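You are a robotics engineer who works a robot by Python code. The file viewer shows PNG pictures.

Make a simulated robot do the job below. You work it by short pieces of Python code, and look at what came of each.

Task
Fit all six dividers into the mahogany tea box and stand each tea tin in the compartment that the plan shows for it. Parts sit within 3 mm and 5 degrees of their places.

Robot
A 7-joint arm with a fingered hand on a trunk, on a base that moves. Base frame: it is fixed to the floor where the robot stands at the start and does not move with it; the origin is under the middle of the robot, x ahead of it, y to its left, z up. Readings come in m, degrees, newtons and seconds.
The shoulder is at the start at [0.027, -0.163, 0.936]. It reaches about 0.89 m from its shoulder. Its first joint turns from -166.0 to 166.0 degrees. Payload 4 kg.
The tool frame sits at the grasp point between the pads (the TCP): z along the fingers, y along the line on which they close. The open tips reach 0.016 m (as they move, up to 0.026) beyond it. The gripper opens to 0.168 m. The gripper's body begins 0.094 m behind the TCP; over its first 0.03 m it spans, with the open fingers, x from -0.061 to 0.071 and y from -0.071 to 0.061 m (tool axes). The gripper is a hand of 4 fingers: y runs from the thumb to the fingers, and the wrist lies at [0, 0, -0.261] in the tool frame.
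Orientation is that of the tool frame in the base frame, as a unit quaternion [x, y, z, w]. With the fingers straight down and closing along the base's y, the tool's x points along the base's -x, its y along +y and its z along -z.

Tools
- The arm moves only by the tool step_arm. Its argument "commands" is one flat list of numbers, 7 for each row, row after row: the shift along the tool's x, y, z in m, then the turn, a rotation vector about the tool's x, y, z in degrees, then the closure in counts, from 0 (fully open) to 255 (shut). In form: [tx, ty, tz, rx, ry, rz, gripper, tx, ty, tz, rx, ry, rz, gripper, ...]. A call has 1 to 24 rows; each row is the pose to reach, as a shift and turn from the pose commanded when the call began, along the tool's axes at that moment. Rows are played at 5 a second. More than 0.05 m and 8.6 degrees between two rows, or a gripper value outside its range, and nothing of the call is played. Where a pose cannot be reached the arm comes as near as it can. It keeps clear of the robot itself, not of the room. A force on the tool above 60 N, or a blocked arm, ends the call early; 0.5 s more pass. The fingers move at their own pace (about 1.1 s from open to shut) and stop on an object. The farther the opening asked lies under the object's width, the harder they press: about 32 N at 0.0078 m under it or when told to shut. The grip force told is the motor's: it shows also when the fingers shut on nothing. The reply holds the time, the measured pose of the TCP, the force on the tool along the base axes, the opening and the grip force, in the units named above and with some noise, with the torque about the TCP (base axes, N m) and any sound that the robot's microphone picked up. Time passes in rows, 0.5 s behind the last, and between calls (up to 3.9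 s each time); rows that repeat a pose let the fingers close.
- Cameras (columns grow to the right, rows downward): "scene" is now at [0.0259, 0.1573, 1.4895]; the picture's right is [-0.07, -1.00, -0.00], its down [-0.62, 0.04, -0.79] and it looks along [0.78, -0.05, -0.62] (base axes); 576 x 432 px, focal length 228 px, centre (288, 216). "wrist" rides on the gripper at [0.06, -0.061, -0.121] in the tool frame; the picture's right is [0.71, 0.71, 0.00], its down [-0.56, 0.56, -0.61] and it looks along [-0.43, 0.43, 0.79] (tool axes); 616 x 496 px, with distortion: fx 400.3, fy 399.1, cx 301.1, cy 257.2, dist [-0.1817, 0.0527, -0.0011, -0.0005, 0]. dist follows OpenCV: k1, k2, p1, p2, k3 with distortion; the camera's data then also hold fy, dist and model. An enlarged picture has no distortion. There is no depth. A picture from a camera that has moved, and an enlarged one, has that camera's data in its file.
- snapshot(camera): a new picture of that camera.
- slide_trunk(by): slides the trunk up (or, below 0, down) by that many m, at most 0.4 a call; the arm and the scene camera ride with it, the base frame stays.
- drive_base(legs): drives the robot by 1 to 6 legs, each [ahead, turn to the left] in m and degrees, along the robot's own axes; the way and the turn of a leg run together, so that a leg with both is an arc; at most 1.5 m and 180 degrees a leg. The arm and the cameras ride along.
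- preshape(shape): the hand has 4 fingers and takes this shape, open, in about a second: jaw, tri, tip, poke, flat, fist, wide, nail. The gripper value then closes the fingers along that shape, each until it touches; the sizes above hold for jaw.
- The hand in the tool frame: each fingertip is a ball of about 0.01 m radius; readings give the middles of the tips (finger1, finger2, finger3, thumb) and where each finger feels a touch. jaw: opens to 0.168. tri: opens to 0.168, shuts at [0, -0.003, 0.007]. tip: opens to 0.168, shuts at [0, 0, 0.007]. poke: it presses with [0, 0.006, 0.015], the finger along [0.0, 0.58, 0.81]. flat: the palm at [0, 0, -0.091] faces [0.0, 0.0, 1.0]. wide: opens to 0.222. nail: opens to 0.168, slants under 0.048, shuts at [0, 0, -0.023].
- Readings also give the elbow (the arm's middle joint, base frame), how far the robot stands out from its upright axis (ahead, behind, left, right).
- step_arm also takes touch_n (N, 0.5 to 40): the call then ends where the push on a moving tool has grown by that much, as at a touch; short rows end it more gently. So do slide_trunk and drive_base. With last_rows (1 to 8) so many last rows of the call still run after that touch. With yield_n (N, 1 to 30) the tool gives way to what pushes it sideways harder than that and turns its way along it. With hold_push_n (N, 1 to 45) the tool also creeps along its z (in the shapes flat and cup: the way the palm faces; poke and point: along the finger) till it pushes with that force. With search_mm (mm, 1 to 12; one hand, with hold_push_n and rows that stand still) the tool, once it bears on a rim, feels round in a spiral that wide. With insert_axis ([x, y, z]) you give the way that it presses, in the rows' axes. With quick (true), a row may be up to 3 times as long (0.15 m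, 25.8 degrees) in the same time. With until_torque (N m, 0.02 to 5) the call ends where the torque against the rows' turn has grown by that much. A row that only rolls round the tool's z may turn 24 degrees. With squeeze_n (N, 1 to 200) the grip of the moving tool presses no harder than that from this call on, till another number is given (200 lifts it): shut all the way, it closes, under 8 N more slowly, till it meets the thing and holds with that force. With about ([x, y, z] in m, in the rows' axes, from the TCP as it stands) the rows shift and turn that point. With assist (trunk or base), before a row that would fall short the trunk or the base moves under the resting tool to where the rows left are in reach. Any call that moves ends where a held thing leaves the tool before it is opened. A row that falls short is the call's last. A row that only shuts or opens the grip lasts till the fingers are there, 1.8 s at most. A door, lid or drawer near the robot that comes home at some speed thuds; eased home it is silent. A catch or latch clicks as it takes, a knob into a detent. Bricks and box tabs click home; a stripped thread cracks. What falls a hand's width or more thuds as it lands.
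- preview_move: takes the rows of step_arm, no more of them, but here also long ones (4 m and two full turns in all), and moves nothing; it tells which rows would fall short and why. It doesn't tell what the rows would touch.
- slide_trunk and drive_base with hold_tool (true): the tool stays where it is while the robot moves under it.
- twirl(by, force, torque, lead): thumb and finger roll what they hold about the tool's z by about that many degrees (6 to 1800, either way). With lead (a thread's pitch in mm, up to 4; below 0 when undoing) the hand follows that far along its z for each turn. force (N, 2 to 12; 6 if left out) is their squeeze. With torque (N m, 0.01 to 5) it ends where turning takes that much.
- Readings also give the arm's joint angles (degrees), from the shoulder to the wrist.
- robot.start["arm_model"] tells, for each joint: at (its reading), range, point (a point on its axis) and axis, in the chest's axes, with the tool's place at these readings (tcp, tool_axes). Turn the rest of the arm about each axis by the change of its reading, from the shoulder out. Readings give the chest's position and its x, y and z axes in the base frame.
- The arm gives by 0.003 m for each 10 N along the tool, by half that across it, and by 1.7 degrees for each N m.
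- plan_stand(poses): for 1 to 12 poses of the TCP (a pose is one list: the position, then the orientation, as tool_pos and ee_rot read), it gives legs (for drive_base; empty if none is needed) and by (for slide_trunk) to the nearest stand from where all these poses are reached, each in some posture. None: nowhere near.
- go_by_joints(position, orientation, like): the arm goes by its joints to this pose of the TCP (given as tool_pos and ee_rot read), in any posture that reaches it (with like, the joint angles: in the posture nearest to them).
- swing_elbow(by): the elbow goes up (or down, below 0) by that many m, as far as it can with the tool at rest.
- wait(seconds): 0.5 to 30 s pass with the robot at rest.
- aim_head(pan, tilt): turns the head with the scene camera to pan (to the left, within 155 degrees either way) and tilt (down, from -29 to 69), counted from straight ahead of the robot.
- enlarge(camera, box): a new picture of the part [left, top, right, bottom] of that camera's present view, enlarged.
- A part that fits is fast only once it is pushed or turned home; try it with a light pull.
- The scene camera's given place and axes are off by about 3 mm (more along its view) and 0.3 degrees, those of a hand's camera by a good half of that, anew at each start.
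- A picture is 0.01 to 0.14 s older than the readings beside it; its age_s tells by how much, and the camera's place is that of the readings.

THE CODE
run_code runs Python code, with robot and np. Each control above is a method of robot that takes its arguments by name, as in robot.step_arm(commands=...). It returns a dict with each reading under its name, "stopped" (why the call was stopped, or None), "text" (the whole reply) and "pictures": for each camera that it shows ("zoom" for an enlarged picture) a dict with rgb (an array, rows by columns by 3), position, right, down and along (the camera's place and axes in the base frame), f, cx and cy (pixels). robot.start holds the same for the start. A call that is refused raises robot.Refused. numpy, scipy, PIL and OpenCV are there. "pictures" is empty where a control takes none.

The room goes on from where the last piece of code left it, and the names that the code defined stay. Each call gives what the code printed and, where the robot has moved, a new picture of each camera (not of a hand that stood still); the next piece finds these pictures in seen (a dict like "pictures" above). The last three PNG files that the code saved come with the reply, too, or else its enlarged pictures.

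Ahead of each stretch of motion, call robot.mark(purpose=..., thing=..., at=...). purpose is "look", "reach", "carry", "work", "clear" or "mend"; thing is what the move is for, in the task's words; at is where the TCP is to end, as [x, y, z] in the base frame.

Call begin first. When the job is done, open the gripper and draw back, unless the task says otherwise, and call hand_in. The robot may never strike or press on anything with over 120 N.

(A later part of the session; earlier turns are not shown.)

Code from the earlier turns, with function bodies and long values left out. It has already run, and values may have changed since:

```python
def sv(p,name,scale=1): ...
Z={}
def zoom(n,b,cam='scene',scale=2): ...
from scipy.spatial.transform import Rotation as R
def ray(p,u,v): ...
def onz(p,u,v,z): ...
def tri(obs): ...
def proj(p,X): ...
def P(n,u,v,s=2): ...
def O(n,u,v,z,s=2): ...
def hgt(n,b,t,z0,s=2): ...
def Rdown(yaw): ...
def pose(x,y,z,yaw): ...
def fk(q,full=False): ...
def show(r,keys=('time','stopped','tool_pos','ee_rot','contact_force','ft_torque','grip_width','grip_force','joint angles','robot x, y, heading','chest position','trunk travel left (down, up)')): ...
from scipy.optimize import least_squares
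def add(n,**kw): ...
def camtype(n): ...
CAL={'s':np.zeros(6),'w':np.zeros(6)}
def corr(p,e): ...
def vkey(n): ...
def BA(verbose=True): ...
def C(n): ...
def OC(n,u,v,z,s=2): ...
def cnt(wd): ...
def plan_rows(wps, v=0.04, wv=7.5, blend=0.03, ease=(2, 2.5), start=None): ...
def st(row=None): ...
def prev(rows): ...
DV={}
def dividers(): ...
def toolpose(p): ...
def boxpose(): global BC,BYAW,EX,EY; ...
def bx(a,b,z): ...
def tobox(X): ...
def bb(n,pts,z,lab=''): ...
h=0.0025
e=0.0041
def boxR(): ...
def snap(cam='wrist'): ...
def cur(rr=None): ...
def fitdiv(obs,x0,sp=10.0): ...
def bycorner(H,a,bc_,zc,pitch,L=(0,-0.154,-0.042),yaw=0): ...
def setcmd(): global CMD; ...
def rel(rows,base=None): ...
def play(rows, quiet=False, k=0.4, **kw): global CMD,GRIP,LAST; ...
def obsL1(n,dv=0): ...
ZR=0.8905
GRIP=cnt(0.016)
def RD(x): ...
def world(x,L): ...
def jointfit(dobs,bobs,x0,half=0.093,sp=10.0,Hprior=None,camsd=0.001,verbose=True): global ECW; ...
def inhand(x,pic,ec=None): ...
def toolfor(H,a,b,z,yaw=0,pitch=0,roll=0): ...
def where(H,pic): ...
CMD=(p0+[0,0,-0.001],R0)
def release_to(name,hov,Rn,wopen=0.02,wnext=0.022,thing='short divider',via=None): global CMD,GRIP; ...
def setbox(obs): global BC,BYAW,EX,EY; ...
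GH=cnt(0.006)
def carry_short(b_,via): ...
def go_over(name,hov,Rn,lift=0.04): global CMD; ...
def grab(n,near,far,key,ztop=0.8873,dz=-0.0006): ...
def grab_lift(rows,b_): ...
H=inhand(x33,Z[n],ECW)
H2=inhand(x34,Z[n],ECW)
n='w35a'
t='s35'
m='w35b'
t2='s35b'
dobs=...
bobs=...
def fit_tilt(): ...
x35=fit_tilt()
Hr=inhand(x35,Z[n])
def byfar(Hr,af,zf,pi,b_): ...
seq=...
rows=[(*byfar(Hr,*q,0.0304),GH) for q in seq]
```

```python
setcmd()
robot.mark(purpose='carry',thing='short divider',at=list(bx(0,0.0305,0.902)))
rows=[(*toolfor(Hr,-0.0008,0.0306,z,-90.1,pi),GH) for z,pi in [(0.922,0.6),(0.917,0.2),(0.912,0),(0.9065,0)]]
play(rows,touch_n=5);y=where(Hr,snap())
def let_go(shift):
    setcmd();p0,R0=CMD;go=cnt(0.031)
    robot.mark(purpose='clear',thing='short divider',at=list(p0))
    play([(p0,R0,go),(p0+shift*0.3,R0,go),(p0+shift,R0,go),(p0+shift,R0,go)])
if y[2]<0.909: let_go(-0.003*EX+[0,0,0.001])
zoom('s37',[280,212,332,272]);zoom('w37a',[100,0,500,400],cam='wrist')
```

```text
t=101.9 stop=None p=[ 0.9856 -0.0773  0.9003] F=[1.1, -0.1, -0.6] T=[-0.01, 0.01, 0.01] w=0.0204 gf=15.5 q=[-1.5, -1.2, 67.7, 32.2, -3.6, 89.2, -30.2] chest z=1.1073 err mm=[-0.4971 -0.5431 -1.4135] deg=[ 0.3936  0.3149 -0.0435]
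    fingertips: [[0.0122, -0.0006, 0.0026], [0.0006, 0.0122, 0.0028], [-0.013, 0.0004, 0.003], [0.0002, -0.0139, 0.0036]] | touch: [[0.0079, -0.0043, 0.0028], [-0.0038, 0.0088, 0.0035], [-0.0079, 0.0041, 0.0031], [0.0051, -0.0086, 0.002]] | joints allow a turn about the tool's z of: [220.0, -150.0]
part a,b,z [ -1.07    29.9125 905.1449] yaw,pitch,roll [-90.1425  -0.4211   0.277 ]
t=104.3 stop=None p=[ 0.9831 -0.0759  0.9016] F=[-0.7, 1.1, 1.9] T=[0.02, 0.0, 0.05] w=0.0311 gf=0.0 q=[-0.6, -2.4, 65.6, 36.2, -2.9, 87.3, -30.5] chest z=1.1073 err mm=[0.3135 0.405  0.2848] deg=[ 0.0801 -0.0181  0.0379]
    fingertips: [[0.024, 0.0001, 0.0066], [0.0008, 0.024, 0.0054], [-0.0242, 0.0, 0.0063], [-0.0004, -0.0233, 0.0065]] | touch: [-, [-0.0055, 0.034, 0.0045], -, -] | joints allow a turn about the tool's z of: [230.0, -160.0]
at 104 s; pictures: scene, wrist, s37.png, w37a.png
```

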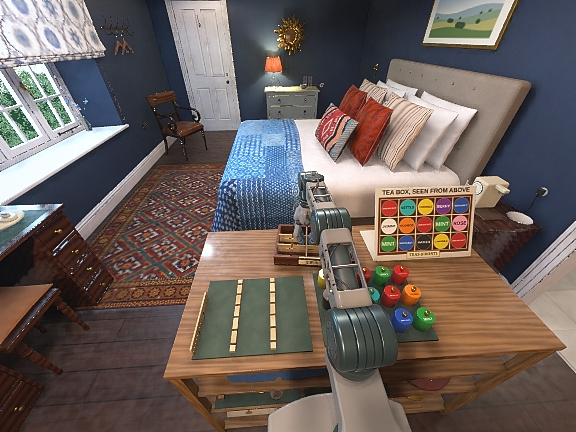

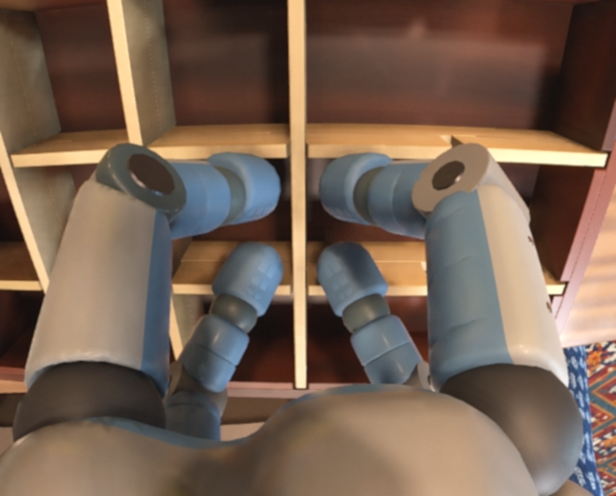

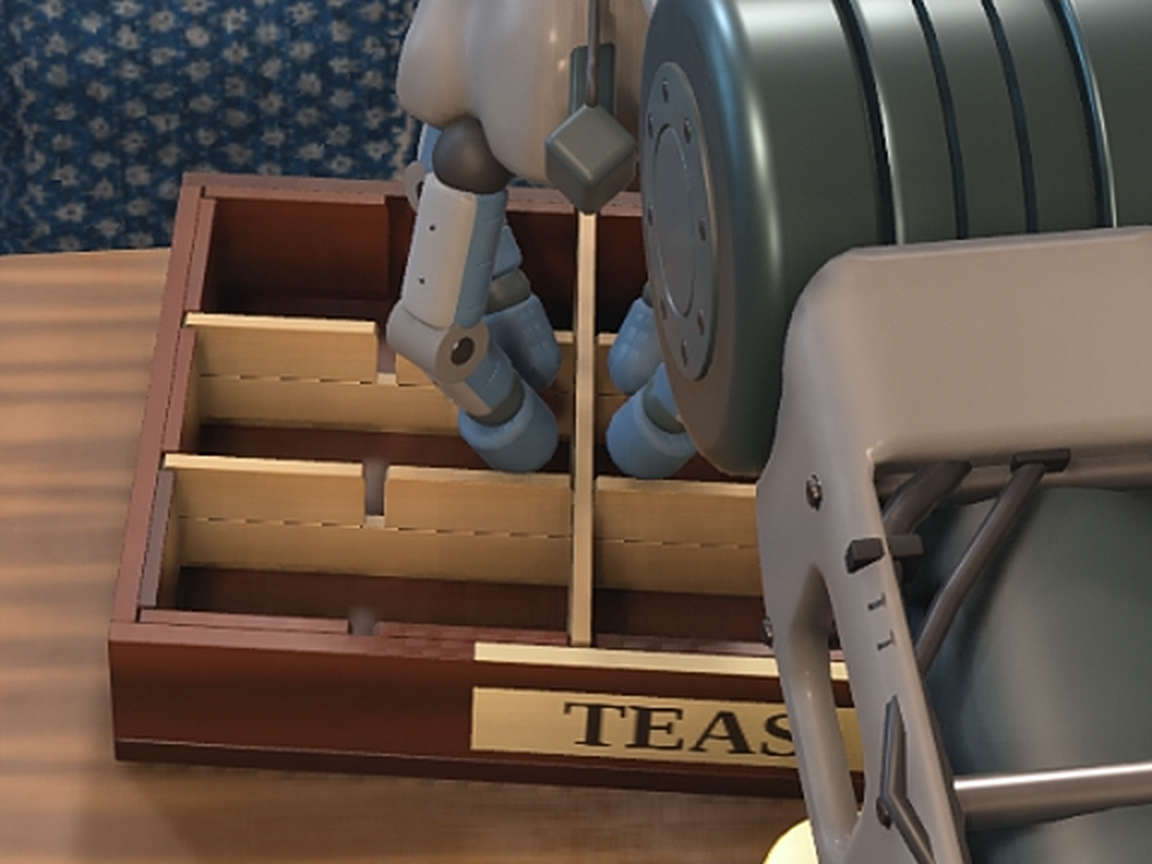

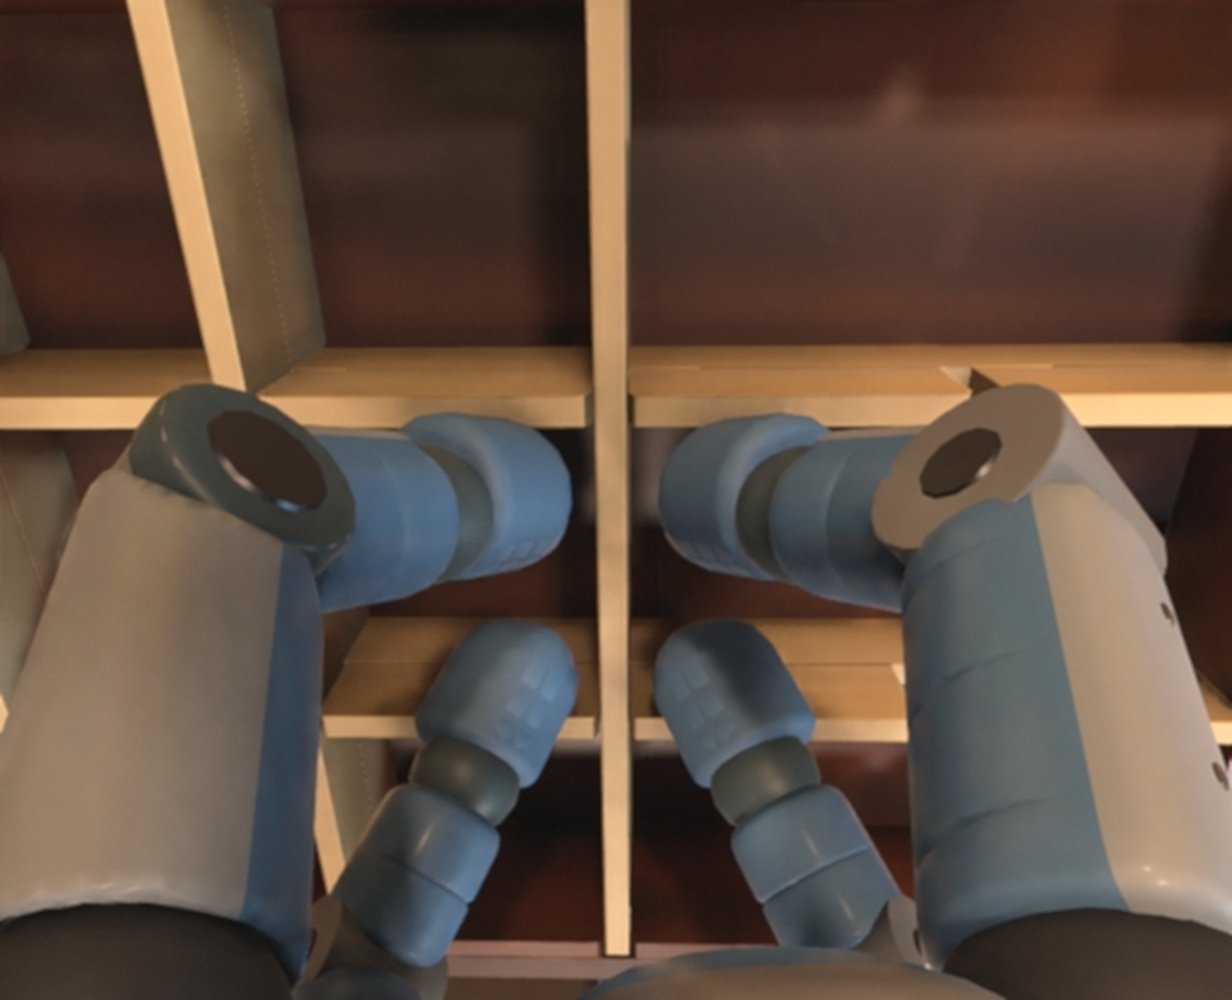

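```python
c,a=DV['S4']
def go_over(name,hov,Rn,lift=0.04,Rup=None):
    global CMD
    setcmd();p0,R0=CMD;g=GRIP;R1=Rup if Rup is not None else R0
    robot.mark(purpose='reach',thing=name,at=list(hov-[0,0,0.03]))
    d=np.r_[hov[:2]-p0[:2],0]
    wps=[(p0+[0,0,lift],R1,g,0.018),(p0+[0,0,lift+0.02]+0.15*d,R.from_rotvec(0.12*(Rn*R1.inv()).as_rotvec())*R1,g),(hov+[0,0,0.03],Rn,g),(hov,Rn,g,0.022)]
    rows=plan_rows(wps,start=CMD,v=0.045,wv=8.3,blend=0.015);rows+=[rows[-1]]
    t=robot.preview_move(commands=rel(rows))['text']
    if 'every row' not in t: print(t);return False
    play(rows);return True
Rc=cur()[1];Rup=R.from_rotvec(0.5*(Rdown(-62)*Rc.inv()).as_rotvec())*Rc
go_over('short divider',np.r_[c[:2],0.916],Rdown(a-45+0.3),lift=0.032,Rup=Rup)
zoom('w38a',[170,0,430,400],cam='wrist');zoom('s38',[270,208,366,280])
```

```text
t=107.9 stop=None p=[0.7318 0.359  0.9144] F=[-0.2, 0.2, -0.6] T=[-0.01, 0.02, -0.04] w=0.0326 gf=0.1 q=[-23.1, -38.8, 27.3, 100.8, 0.1, 52.2, 16.8] chest z=1.1074 err mm=[-0.5962 -0.3499 -1.5659] deg=[-0.2007  0.0143 -0.1428]
    fingertips: [[0.025, 0.0003, 0.0059], [0.0001, 0.0252, 0.006], [-0.0251, -0.0011, 0.0055], [-0.0001, -0.0256, 0.0053]] | joints allow a turn about the tool's z of: [160.0, -190.0]
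at 108 s; pictures: scene, wrist, w38a.png, s38.png
```

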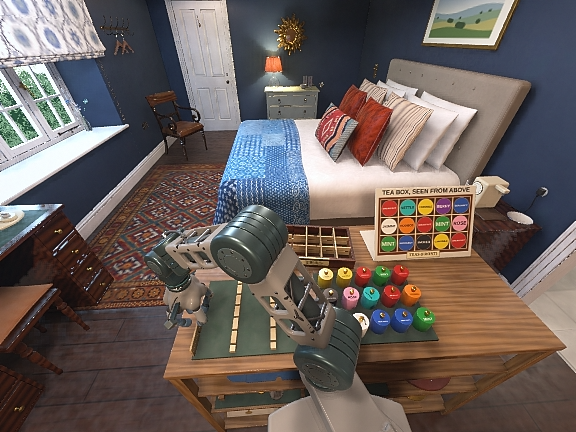

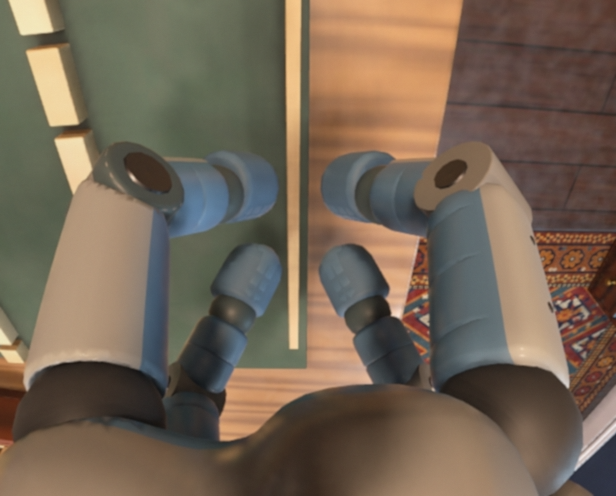

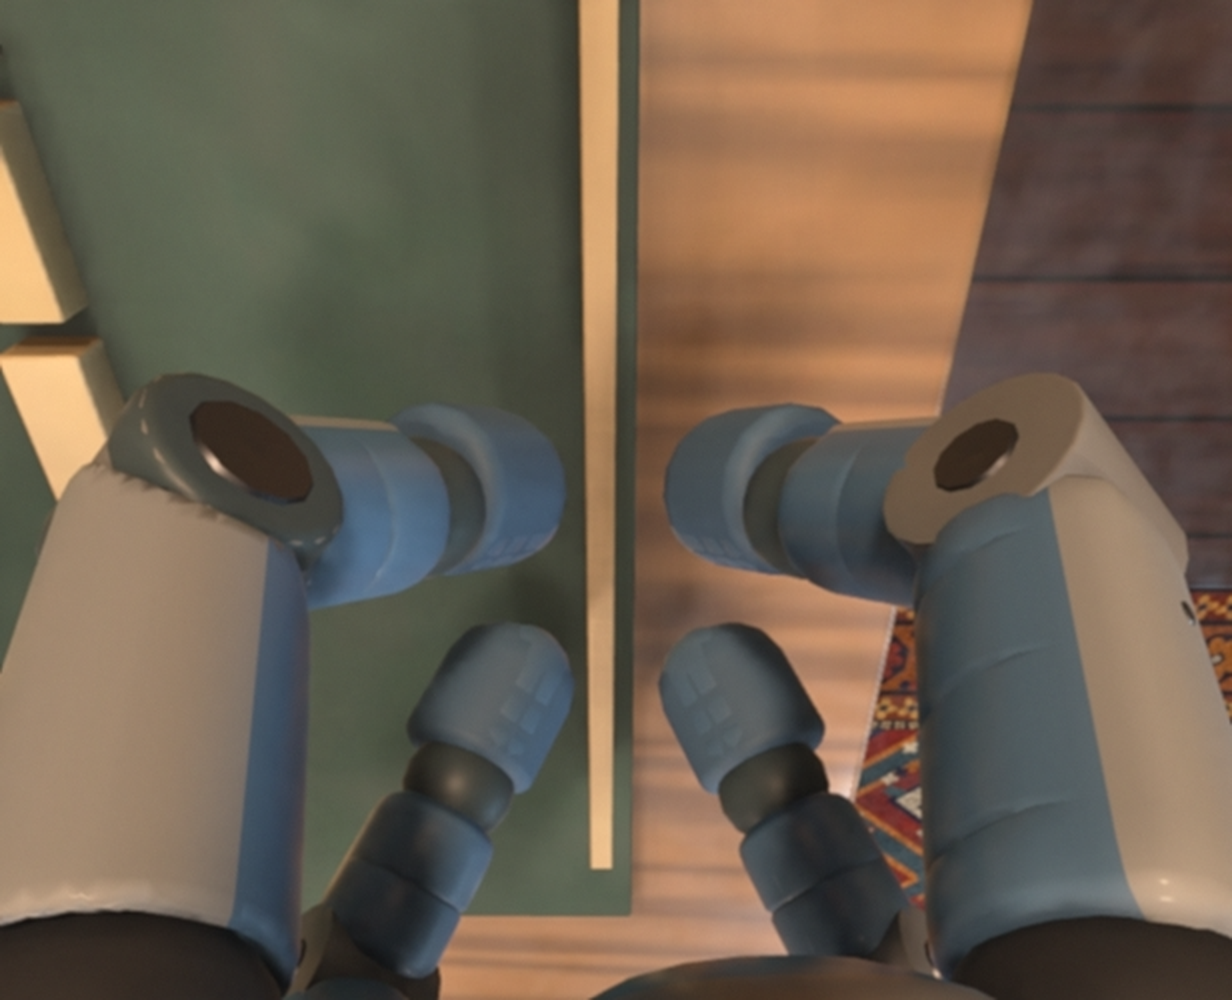

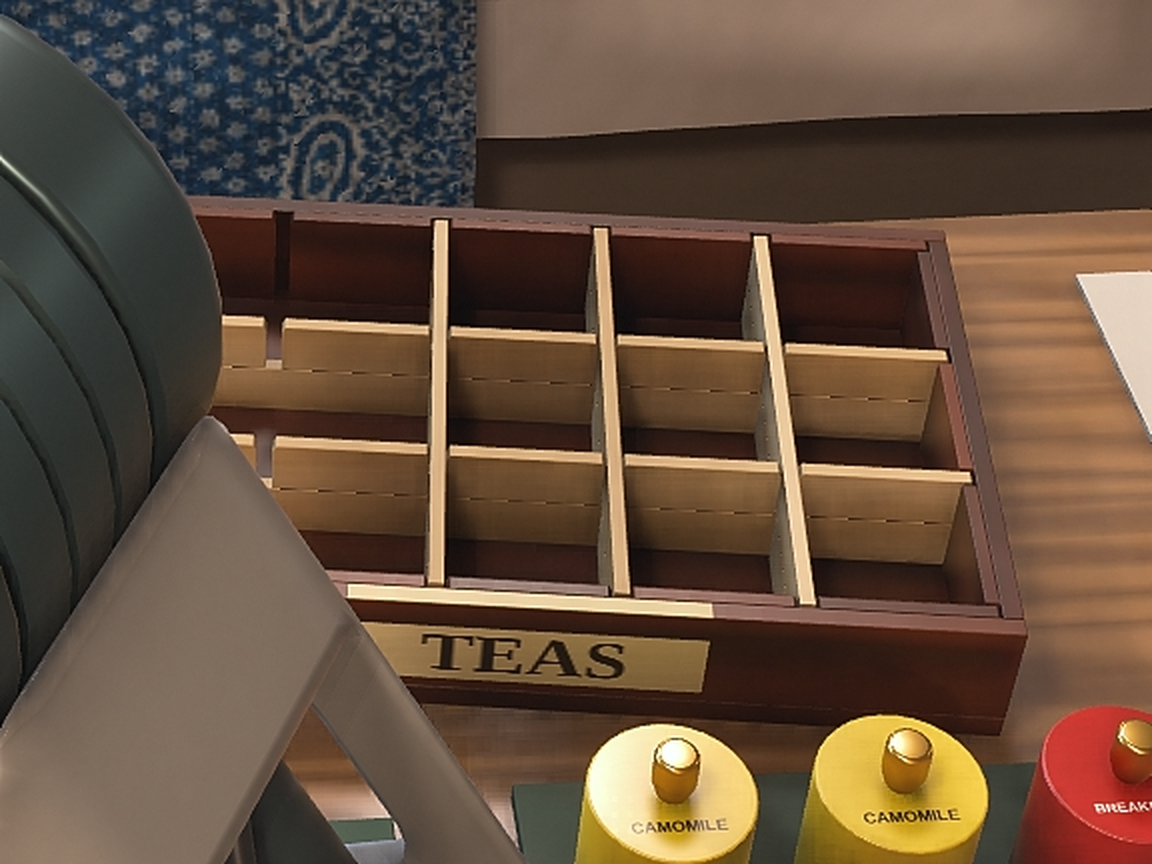

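```python
import inspect
print(CMD, GRIP)
zoom('w39a',[170,0,430,400],'wrist')
zoom('s39',[0,0,576,432],'scene')
```

```text
(array([0.7322, 0.3592, 0.9154]), Rotation.from_matrix(array([[-0.5687,  0.8225, -0.0001],
                            [ 0.8225,  0.5687, -0.0014],
                            [-0.0011, -0.0009, -1.    ]]))) 207.94642857142856
at 108 s; pictures: w39a.png, s39.png
```

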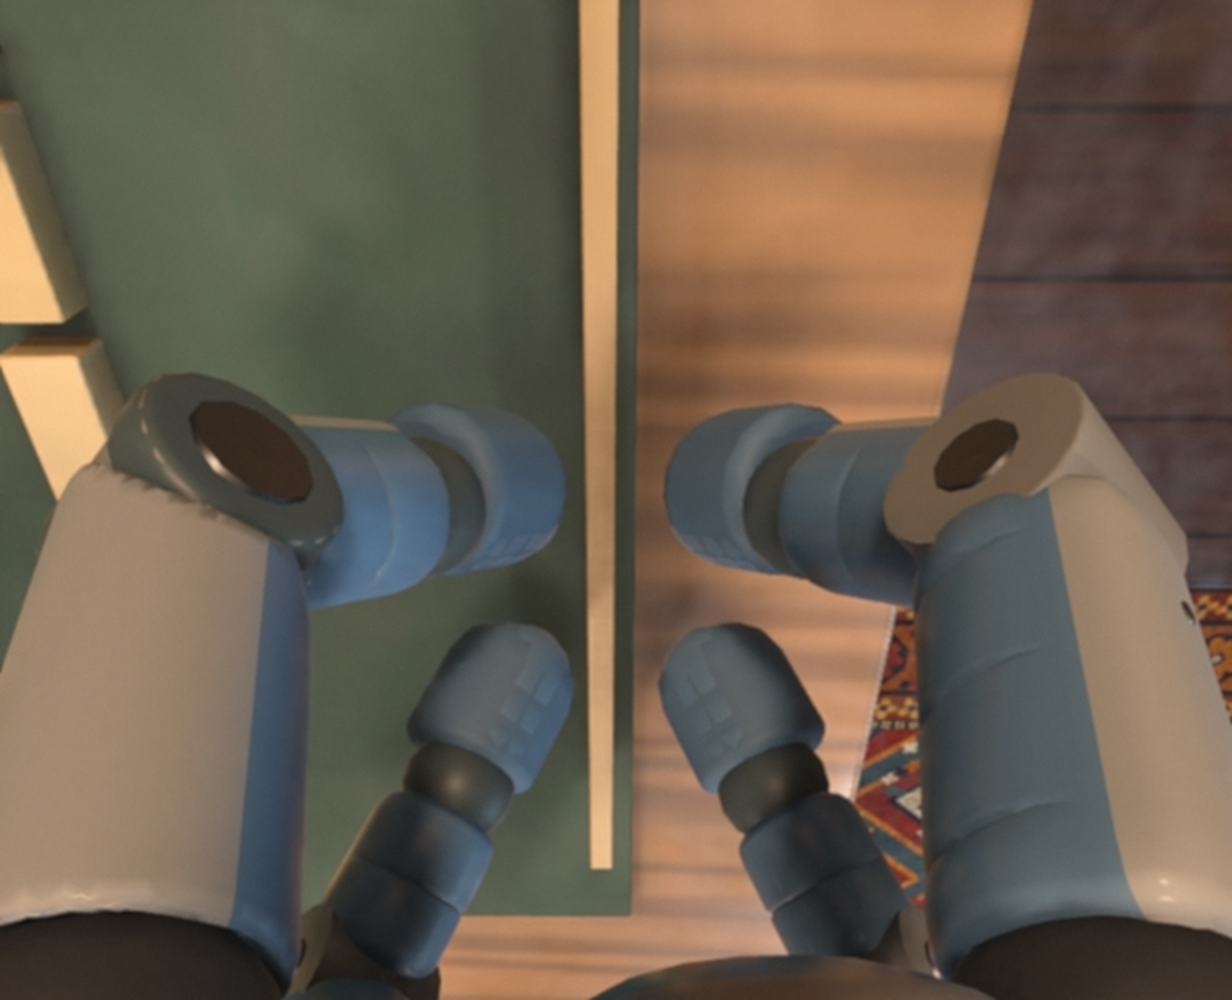

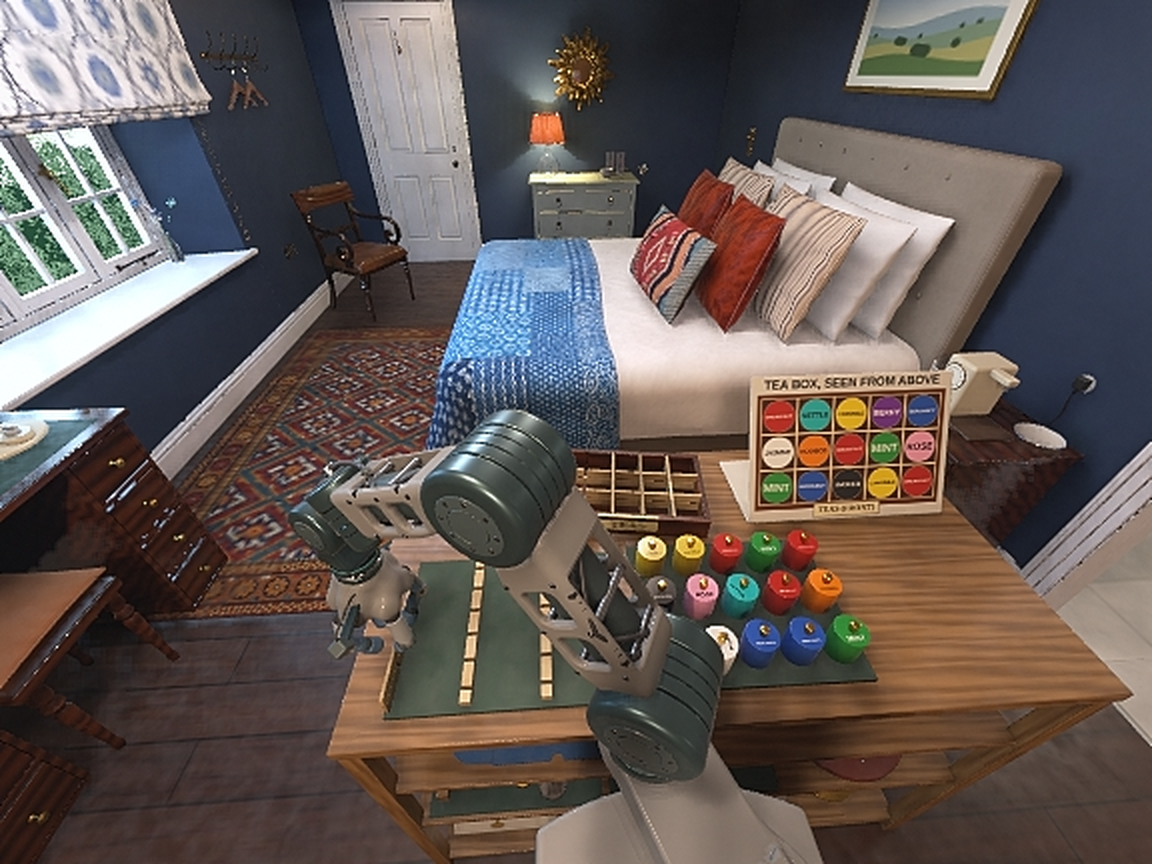

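```python
zoom('s39b',[170,220,370,370],'scene')
rows=grab('w39a',(599,2),(602,869),'S4')
print([ (np.round(r_[0],4)) for r_ in rows])
prev(rows)
print(H)
```

```text
centre [0.736  0.356  0.8873] angle 169.1964235206205 scene says along -0.004124668390719524 (array([0.7324, 0.3593, 0.8866]), np.float64(-10.580605607931838))
[array([0.7324, 0.3581, 0.91  ]), array([0.7334, 0.3567, 0.9006]), array([0.7335, 0.3564, 0.8915]), array([0.7335, 0.3564, 0.8867]), array([0.7335, 0.3564, 0.8867]), array([0.7335, 0.3564, 0.8867]), array([0.7335, 0.3564, 0.8867]), array([0.7335, 0.3564, 0.8867])]
8 rows: every row is in reach
fingertips at the last pose, as now bent (base frame): [[0.719, 0.376, 0.881], [0.754, 0.37, 0.881], [0.747, 0.335, 0.881], [0.713, 0.342, 0.881]]
(array([ 0.003 , -0.003 , -0.0058]), Rotation.from_matrix(array([[-0.7121, -0.702 , -0.0143],
                            [-0.7017,  0.7122, -0.0187],
                            [ 0.0234, -0.0033, -0.9997]])))
at 108 s; pictures: scene, wrist, s39b.png
```

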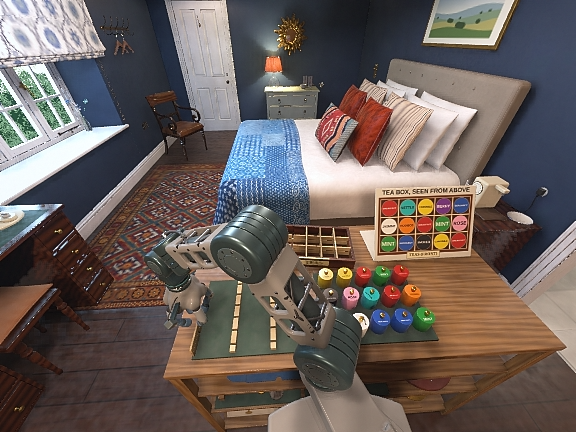

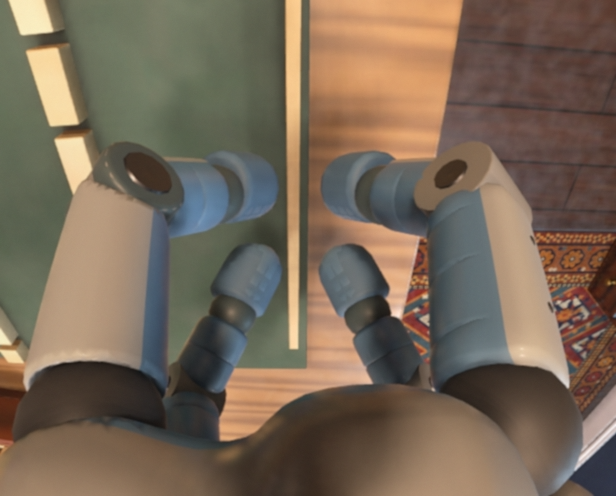

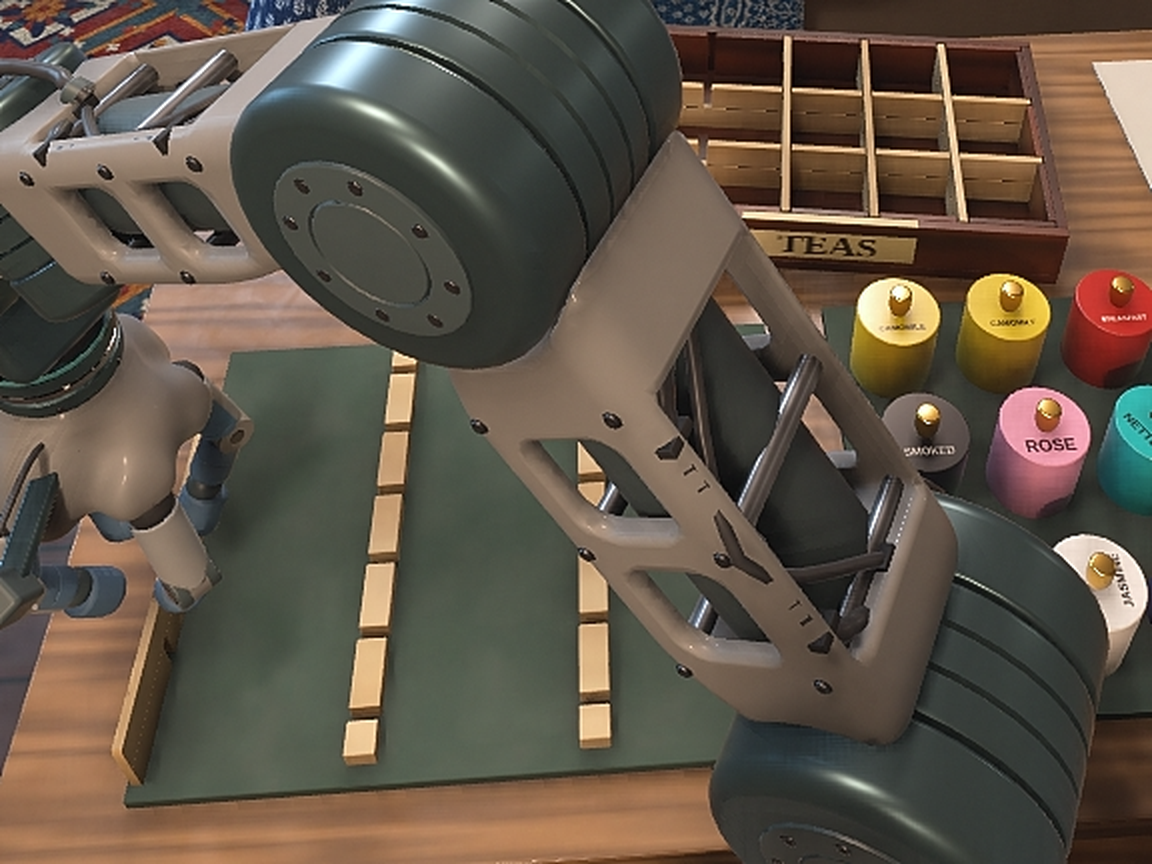

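```python
robot.mark(purpose='reach',thing='short divider',at=list(rows[-1][0]))
grab_lift(rows,0.0915)
zoom('w40a',[170,0,430,400],'wrist')
zoom('s40',[140,250,260,370],'scene')
```

```text
8 rows: every row is in reach
fingertips at the last pose, as now bent (base frame): [[0.719, 0.376, 0.881], [0.754, 0.37, 0.881], [0.747, 0.335, 0.881], [0.713, 0.342, 0.881]]
t=110.8 stop=None p=[0.7338 0.3562 0.8876] F=[0.8, -0.2, 0.0] T=[0.0, 0.03, 0.01] w=0.0209 gf=16.4 q=[-22.5, -39.0, 30.2, 102.6, -0.3, 47.1, 16.7] chest z=1.1074 err mm=[ 0.2384 -0.2721  0.9035] deg=[ 0.1408 -0.0957  0.18  ]
    mean force: [0.12, 0.14, -0.21] | fingertips: [[0.0129, -0.0004, 0.0024], [-0.0002, 0.0131, 0.0031], [-0.0126, -0.0004, 0.0029], [-0.001, -0.0136, 0.0035]] | touch: [[0.0083, -0.0035, 0.0033], [-0.005, 0.0073, 0.0036], [-0.008, 0.0049, 0.0033], [0.0052, -0.0095, 0.002]] | joints allow a turn about the tool's z of: [160.0, -190.0]
[0.0129 0.0131 0.0126 0.0136]
t=112.2 stop=None p=[0.7339 0.3569 0.9529] F=[-0.3, 0.3, 0.3] T=[0.01, -0.02, -0.02] w=0.0209 gf=15.8 q=[-23.1, -38.1, 22.7, 99.4, -0.3, 57.7, 16.5] chest z=1.1074 err mm=[0.2354 0.527  0.8831] deg=[ 0.2097 -0.1076  0.0577]
    fingertips: [[0.0129, -0.0004, 0.0024], [-0.0002, 0.0131, 0.0031], [-0.0126, -0.0004, 0.0029], [-0.001, -0.0136, 0.0035]] | touch: [[0.0084, -0.0044, 0.0032], [-0.0045, 0.0079, 0.0028], [-0.0084, 0.0049, 0.003], [0.0048, -0.0087, 0.0027]] | joints allow a turn about the tool's z of: [160.0, -190.0]
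at 112 s; pictures: scene, wrist, w40a.png, s40.png
```

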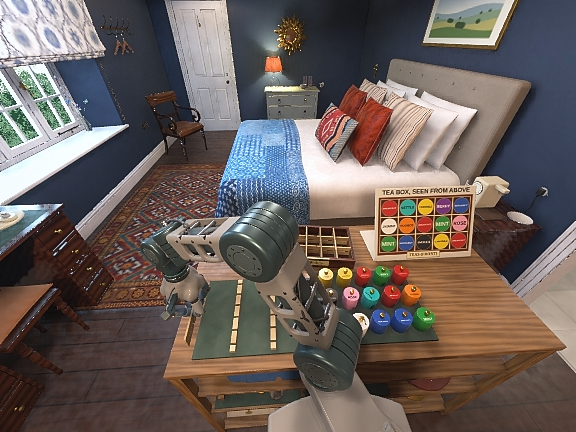

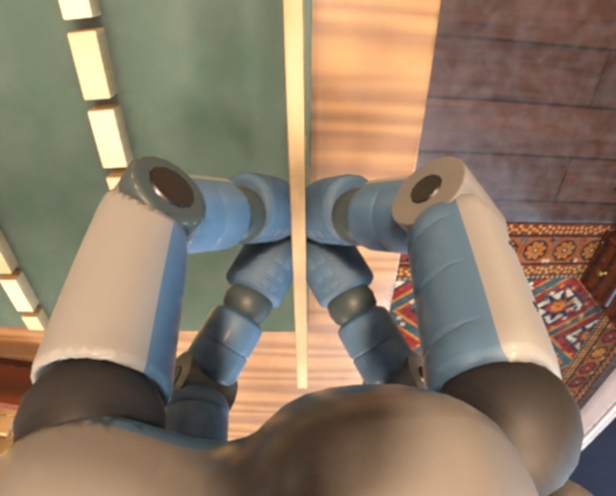

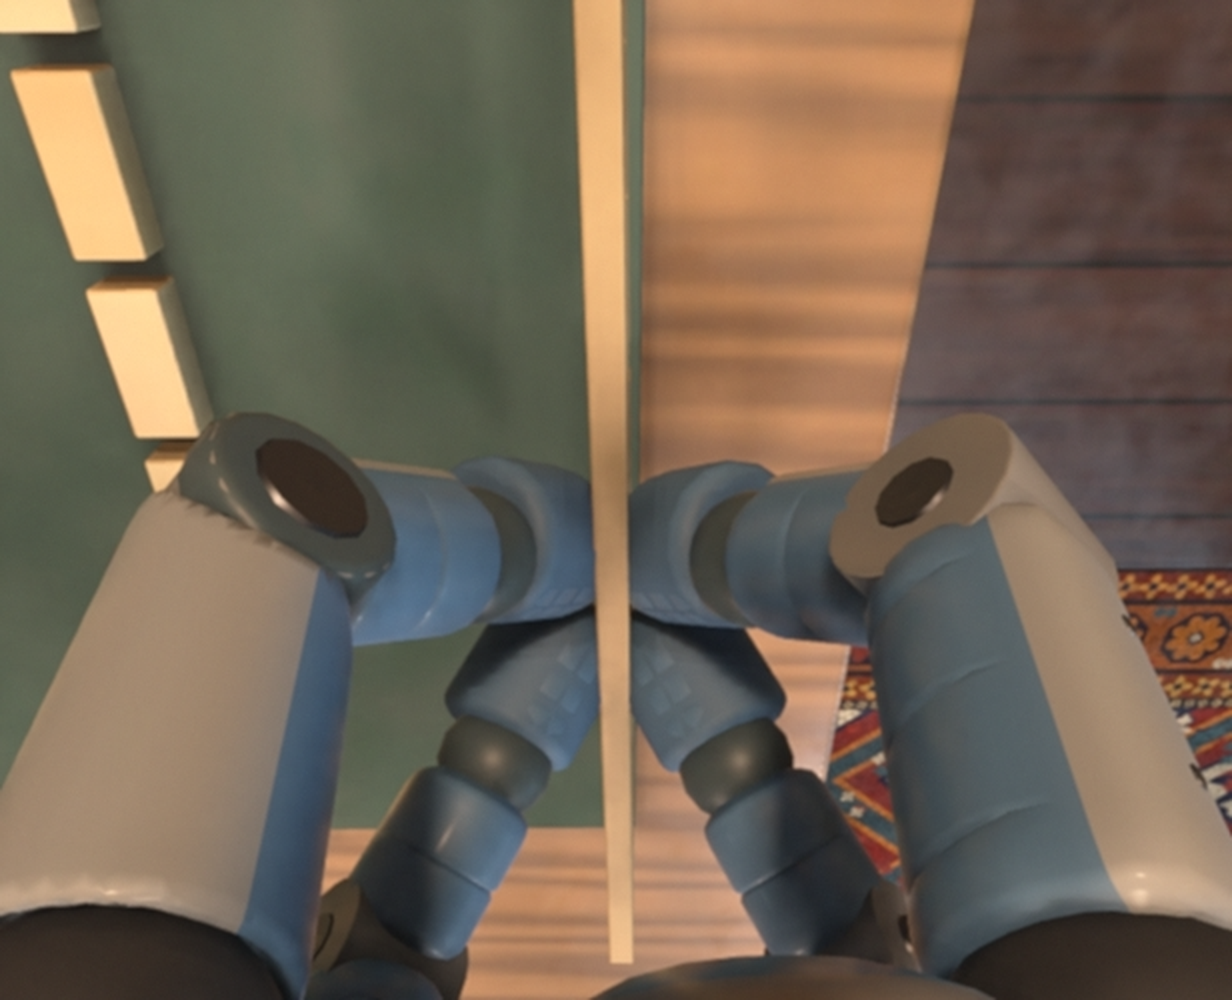

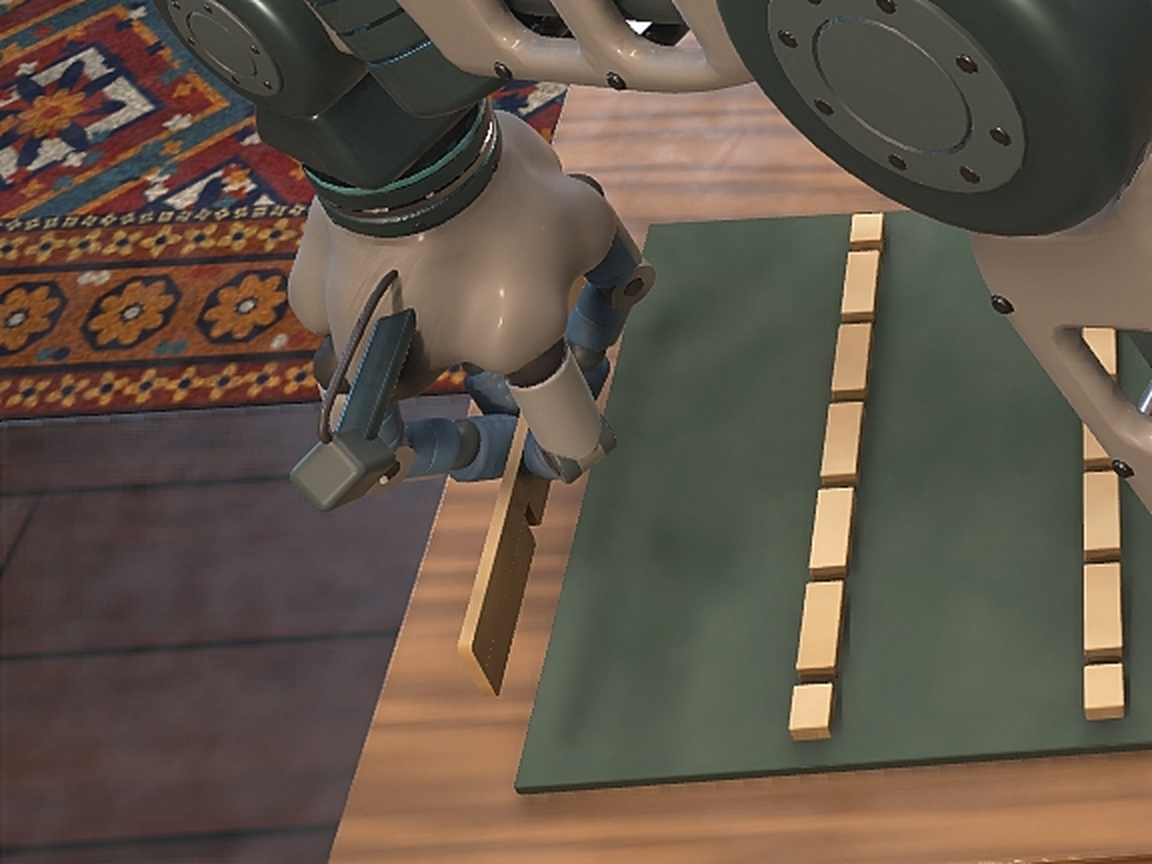

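```python
zoom('s40b',[150,290,230,350],'scene')
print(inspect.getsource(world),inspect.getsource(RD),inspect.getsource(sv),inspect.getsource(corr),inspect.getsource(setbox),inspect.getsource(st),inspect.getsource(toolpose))
print(h,e,BC,BYAW,CAL)
try: print(dobs); print(bobs)
except Exception as ex_: print(ex_)
```

```text
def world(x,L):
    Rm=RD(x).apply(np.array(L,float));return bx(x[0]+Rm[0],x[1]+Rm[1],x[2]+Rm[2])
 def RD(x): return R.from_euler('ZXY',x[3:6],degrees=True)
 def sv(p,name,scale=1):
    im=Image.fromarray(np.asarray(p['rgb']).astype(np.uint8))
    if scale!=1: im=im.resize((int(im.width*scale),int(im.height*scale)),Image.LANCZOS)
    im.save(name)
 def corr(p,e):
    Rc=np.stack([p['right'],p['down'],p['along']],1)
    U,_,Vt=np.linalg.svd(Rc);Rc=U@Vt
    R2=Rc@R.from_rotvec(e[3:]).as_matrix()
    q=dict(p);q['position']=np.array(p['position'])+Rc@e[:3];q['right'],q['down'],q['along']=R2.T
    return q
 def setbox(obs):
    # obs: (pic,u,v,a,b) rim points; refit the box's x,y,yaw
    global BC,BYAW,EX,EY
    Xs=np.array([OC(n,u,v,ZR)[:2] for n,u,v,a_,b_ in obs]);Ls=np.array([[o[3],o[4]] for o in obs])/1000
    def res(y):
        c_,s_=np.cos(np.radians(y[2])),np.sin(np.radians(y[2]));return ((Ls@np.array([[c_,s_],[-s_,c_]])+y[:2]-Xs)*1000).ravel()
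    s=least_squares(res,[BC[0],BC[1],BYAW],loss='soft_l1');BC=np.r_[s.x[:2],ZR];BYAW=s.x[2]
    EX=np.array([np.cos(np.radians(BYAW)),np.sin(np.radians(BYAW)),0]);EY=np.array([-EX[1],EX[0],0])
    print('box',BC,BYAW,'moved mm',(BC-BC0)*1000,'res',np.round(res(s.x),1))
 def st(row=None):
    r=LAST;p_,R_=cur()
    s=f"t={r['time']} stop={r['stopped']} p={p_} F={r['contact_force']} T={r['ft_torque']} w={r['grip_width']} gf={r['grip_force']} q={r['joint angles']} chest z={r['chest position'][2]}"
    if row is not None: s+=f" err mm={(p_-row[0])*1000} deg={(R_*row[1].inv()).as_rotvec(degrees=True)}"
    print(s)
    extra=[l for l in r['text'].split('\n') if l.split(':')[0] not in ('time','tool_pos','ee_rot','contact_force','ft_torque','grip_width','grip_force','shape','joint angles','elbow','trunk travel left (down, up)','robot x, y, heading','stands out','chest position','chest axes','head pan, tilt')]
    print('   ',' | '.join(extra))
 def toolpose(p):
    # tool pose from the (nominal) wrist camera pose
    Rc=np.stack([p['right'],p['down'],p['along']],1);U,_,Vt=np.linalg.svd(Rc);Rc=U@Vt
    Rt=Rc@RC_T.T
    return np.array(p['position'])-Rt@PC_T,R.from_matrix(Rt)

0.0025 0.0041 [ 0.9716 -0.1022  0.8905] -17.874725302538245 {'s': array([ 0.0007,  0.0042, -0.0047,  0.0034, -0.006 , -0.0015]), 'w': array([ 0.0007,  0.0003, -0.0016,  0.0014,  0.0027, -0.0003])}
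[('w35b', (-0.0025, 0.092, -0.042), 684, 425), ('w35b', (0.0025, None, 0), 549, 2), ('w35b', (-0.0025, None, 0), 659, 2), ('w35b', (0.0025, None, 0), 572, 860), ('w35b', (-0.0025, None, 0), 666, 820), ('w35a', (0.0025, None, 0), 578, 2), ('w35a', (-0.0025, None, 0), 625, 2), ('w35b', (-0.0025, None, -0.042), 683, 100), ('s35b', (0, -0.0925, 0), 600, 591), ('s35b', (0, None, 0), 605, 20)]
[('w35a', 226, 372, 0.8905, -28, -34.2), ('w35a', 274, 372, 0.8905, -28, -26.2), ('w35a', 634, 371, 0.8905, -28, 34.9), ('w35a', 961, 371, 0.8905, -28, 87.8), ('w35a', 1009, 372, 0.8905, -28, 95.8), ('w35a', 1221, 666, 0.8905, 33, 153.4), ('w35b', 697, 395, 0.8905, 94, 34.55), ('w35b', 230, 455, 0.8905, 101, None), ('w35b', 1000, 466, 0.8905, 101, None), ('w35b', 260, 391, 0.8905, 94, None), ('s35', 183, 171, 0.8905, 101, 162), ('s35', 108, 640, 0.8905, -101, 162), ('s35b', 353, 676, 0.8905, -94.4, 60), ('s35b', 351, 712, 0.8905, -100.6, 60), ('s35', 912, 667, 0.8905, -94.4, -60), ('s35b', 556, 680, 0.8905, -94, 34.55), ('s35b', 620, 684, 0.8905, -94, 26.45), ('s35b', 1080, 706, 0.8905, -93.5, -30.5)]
at 112 s; pictures: s40b.png
```

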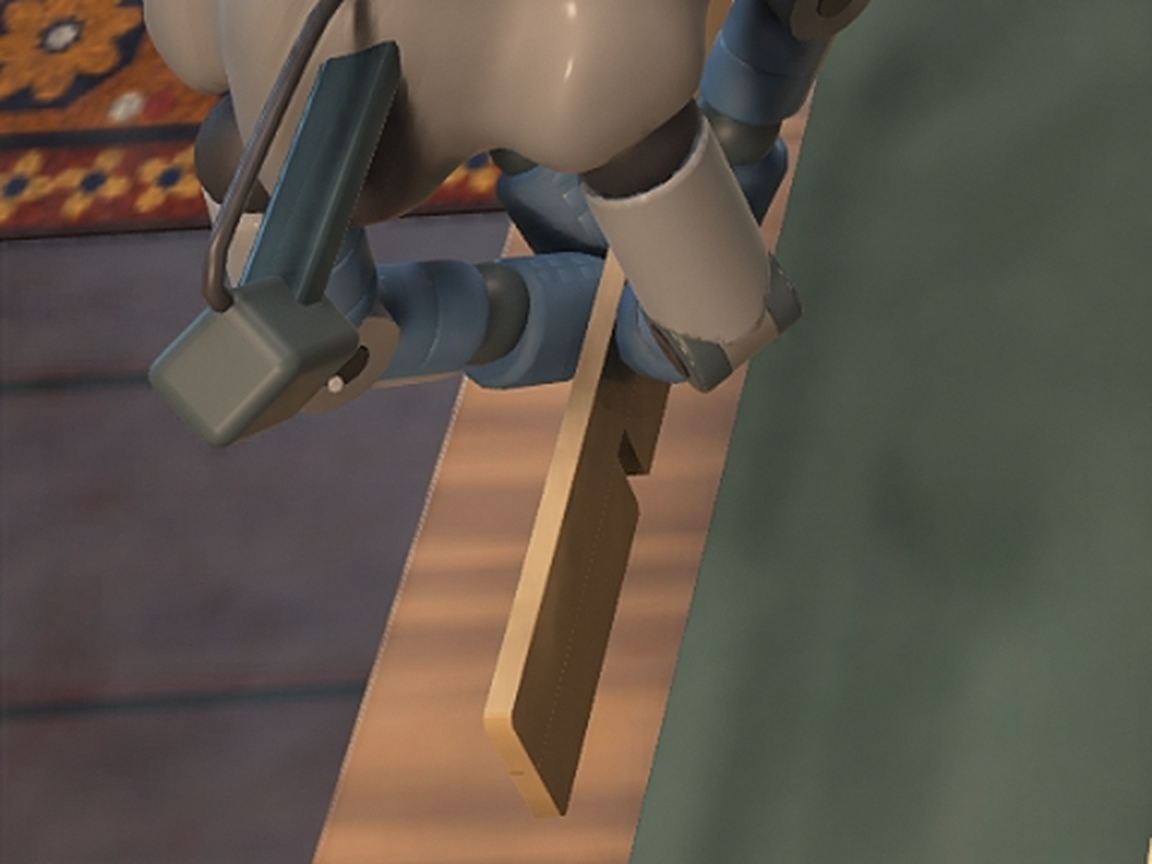

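```python
dobs=[('w40a',(h,0.0925,0),610,963),('w40a',(-h,0.0925,0),633,963),('w40a',(h,None,0),574,2),('w40a',(-h,None,0),624,2),('w40a',(h,None,0),589,440),('w40a',(-h,None,0),629,440),
('s40b',(-h,-0.093,0),485,717),('s40b',(h,-0.093,0),512,717),('s40b',(h,-0.092,-0.042),567,815),('s40b',(h,-0.0305-e,-0.042),639,513),('s40b',(h,-0.0305+e,-0.042),650,474),('s40b',(-h,None,0),606,256),('s40b',(h,None,0),625,285)]
X0=tobox(cur()[0]+[0,0,0.004])
x=jointfit(dobs,[],[X0[0],X0[1],X0[2],-83,0,0])
Hn=inhand(x,Z['w40a'],ECW);print(Hn[0],Hn[1].as_euler('ZXY',degrees=True),ECW)
print(H[0],H[1].as_euler('ZXY',degrees=True))
print(inhand(x,Z['w40a'])[0])
```

```text
a,b,z mm [-372.1574  363.0246  959.2481] yaw,pitch,roll [-81.3792  -0.2318   1.8671] sd [1.7038 1.0298 1.9152 0.1211 0.3341 0.4451]
 res [ 0.  -0.2  0.3  0.2 -0.   0.6 -1.1  1.  -1.3  0.8 -0.7 -0.1 -0.3 -0.8  0.8  0.1  0.2 -0.2  0.9  0.1 -0.   1.9 -0.6 -0.2  0.2  0.   0.3 -0.6 -0.6 -0.2 -0.2
  0.1 -0.1  0.4]
  corner (0, 0.093, -0.042) [-280.5819  378.2922  916.8945]
  corner (0, -0.093, -0.042) [-464.479   350.412   917.6471]
[ 0.0038 -0.0034 -0.0066] [  43.9595    0.3281 -178.4037] [-0.0006 -0.0002  0.0002  0.0001  0.0006 -0.0012]
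[ 0.003  -0.003  -0.0058] [  44.5863   -0.1889 -178.6613]
[ 0.0034 -0.0038 -0.0063]
at 112 s; pictures: none, as the robot has not moved
```

```python
H=Hn
robot.mark(purpose='carry',thing='short divider',at=list(bx(0,0.0915,0.897)))
carry_short(0.0915,np.array([0.88,0.15,0.962]))
zoom('w41a',[170,0,430,400],'wrist')
zoom('w41b',[265,300,345,410],'wrist')
zoom('s41',[250,215,370,275],'scene')
```

```text
16 rows: every row is in reach
fingertips at the last pose, as now bent (base frame): [[1.0, -0.008, 0.928], [1.017, -0.013, 0.928], [1.012, -0.031, 0.928], [0.993, -0.025, 0.927]]
t=115.4 stop=None p=[ 1.0056 -0.0182  0.9305] F=[0.4, -0.1, -0.2] T=[0.01, -0.03, -0.01] w=0.0209 gf=16.4 q=[-1.4, -10.2, 54.5, 50.4, 6.5, 75.2, -31.4] chest z=1.1074 err mm=[ 0.2503  0.9521 -0.4369] deg=[-0.0534  0.0149  0.4082]
    fingertips: [[0.0129, -0.0004, 0.0024], [-0.0002, 0.0131, 0.0031], [-0.0126, -0.0004, 0.0029], [0.0001, -0.0134, 0.0035]] | touch: [[0.0079, -0.0034, 0.0034], [-0.004, 0.0079, 0.0032], [-0.0084, 0.004, 0.0026], [0.0054, -0.009, 0.0029]] | joints allow a turn about the tool's z of: [250.0, -140.0]
part a,b,z [  1.4419  90.9532 937.0624] yaw,pitch,roll [-89.5918   0.002   -0.0554]
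at 115 s; pictures: scene, wrist, w41a.png, w41b.png, s41.png
```

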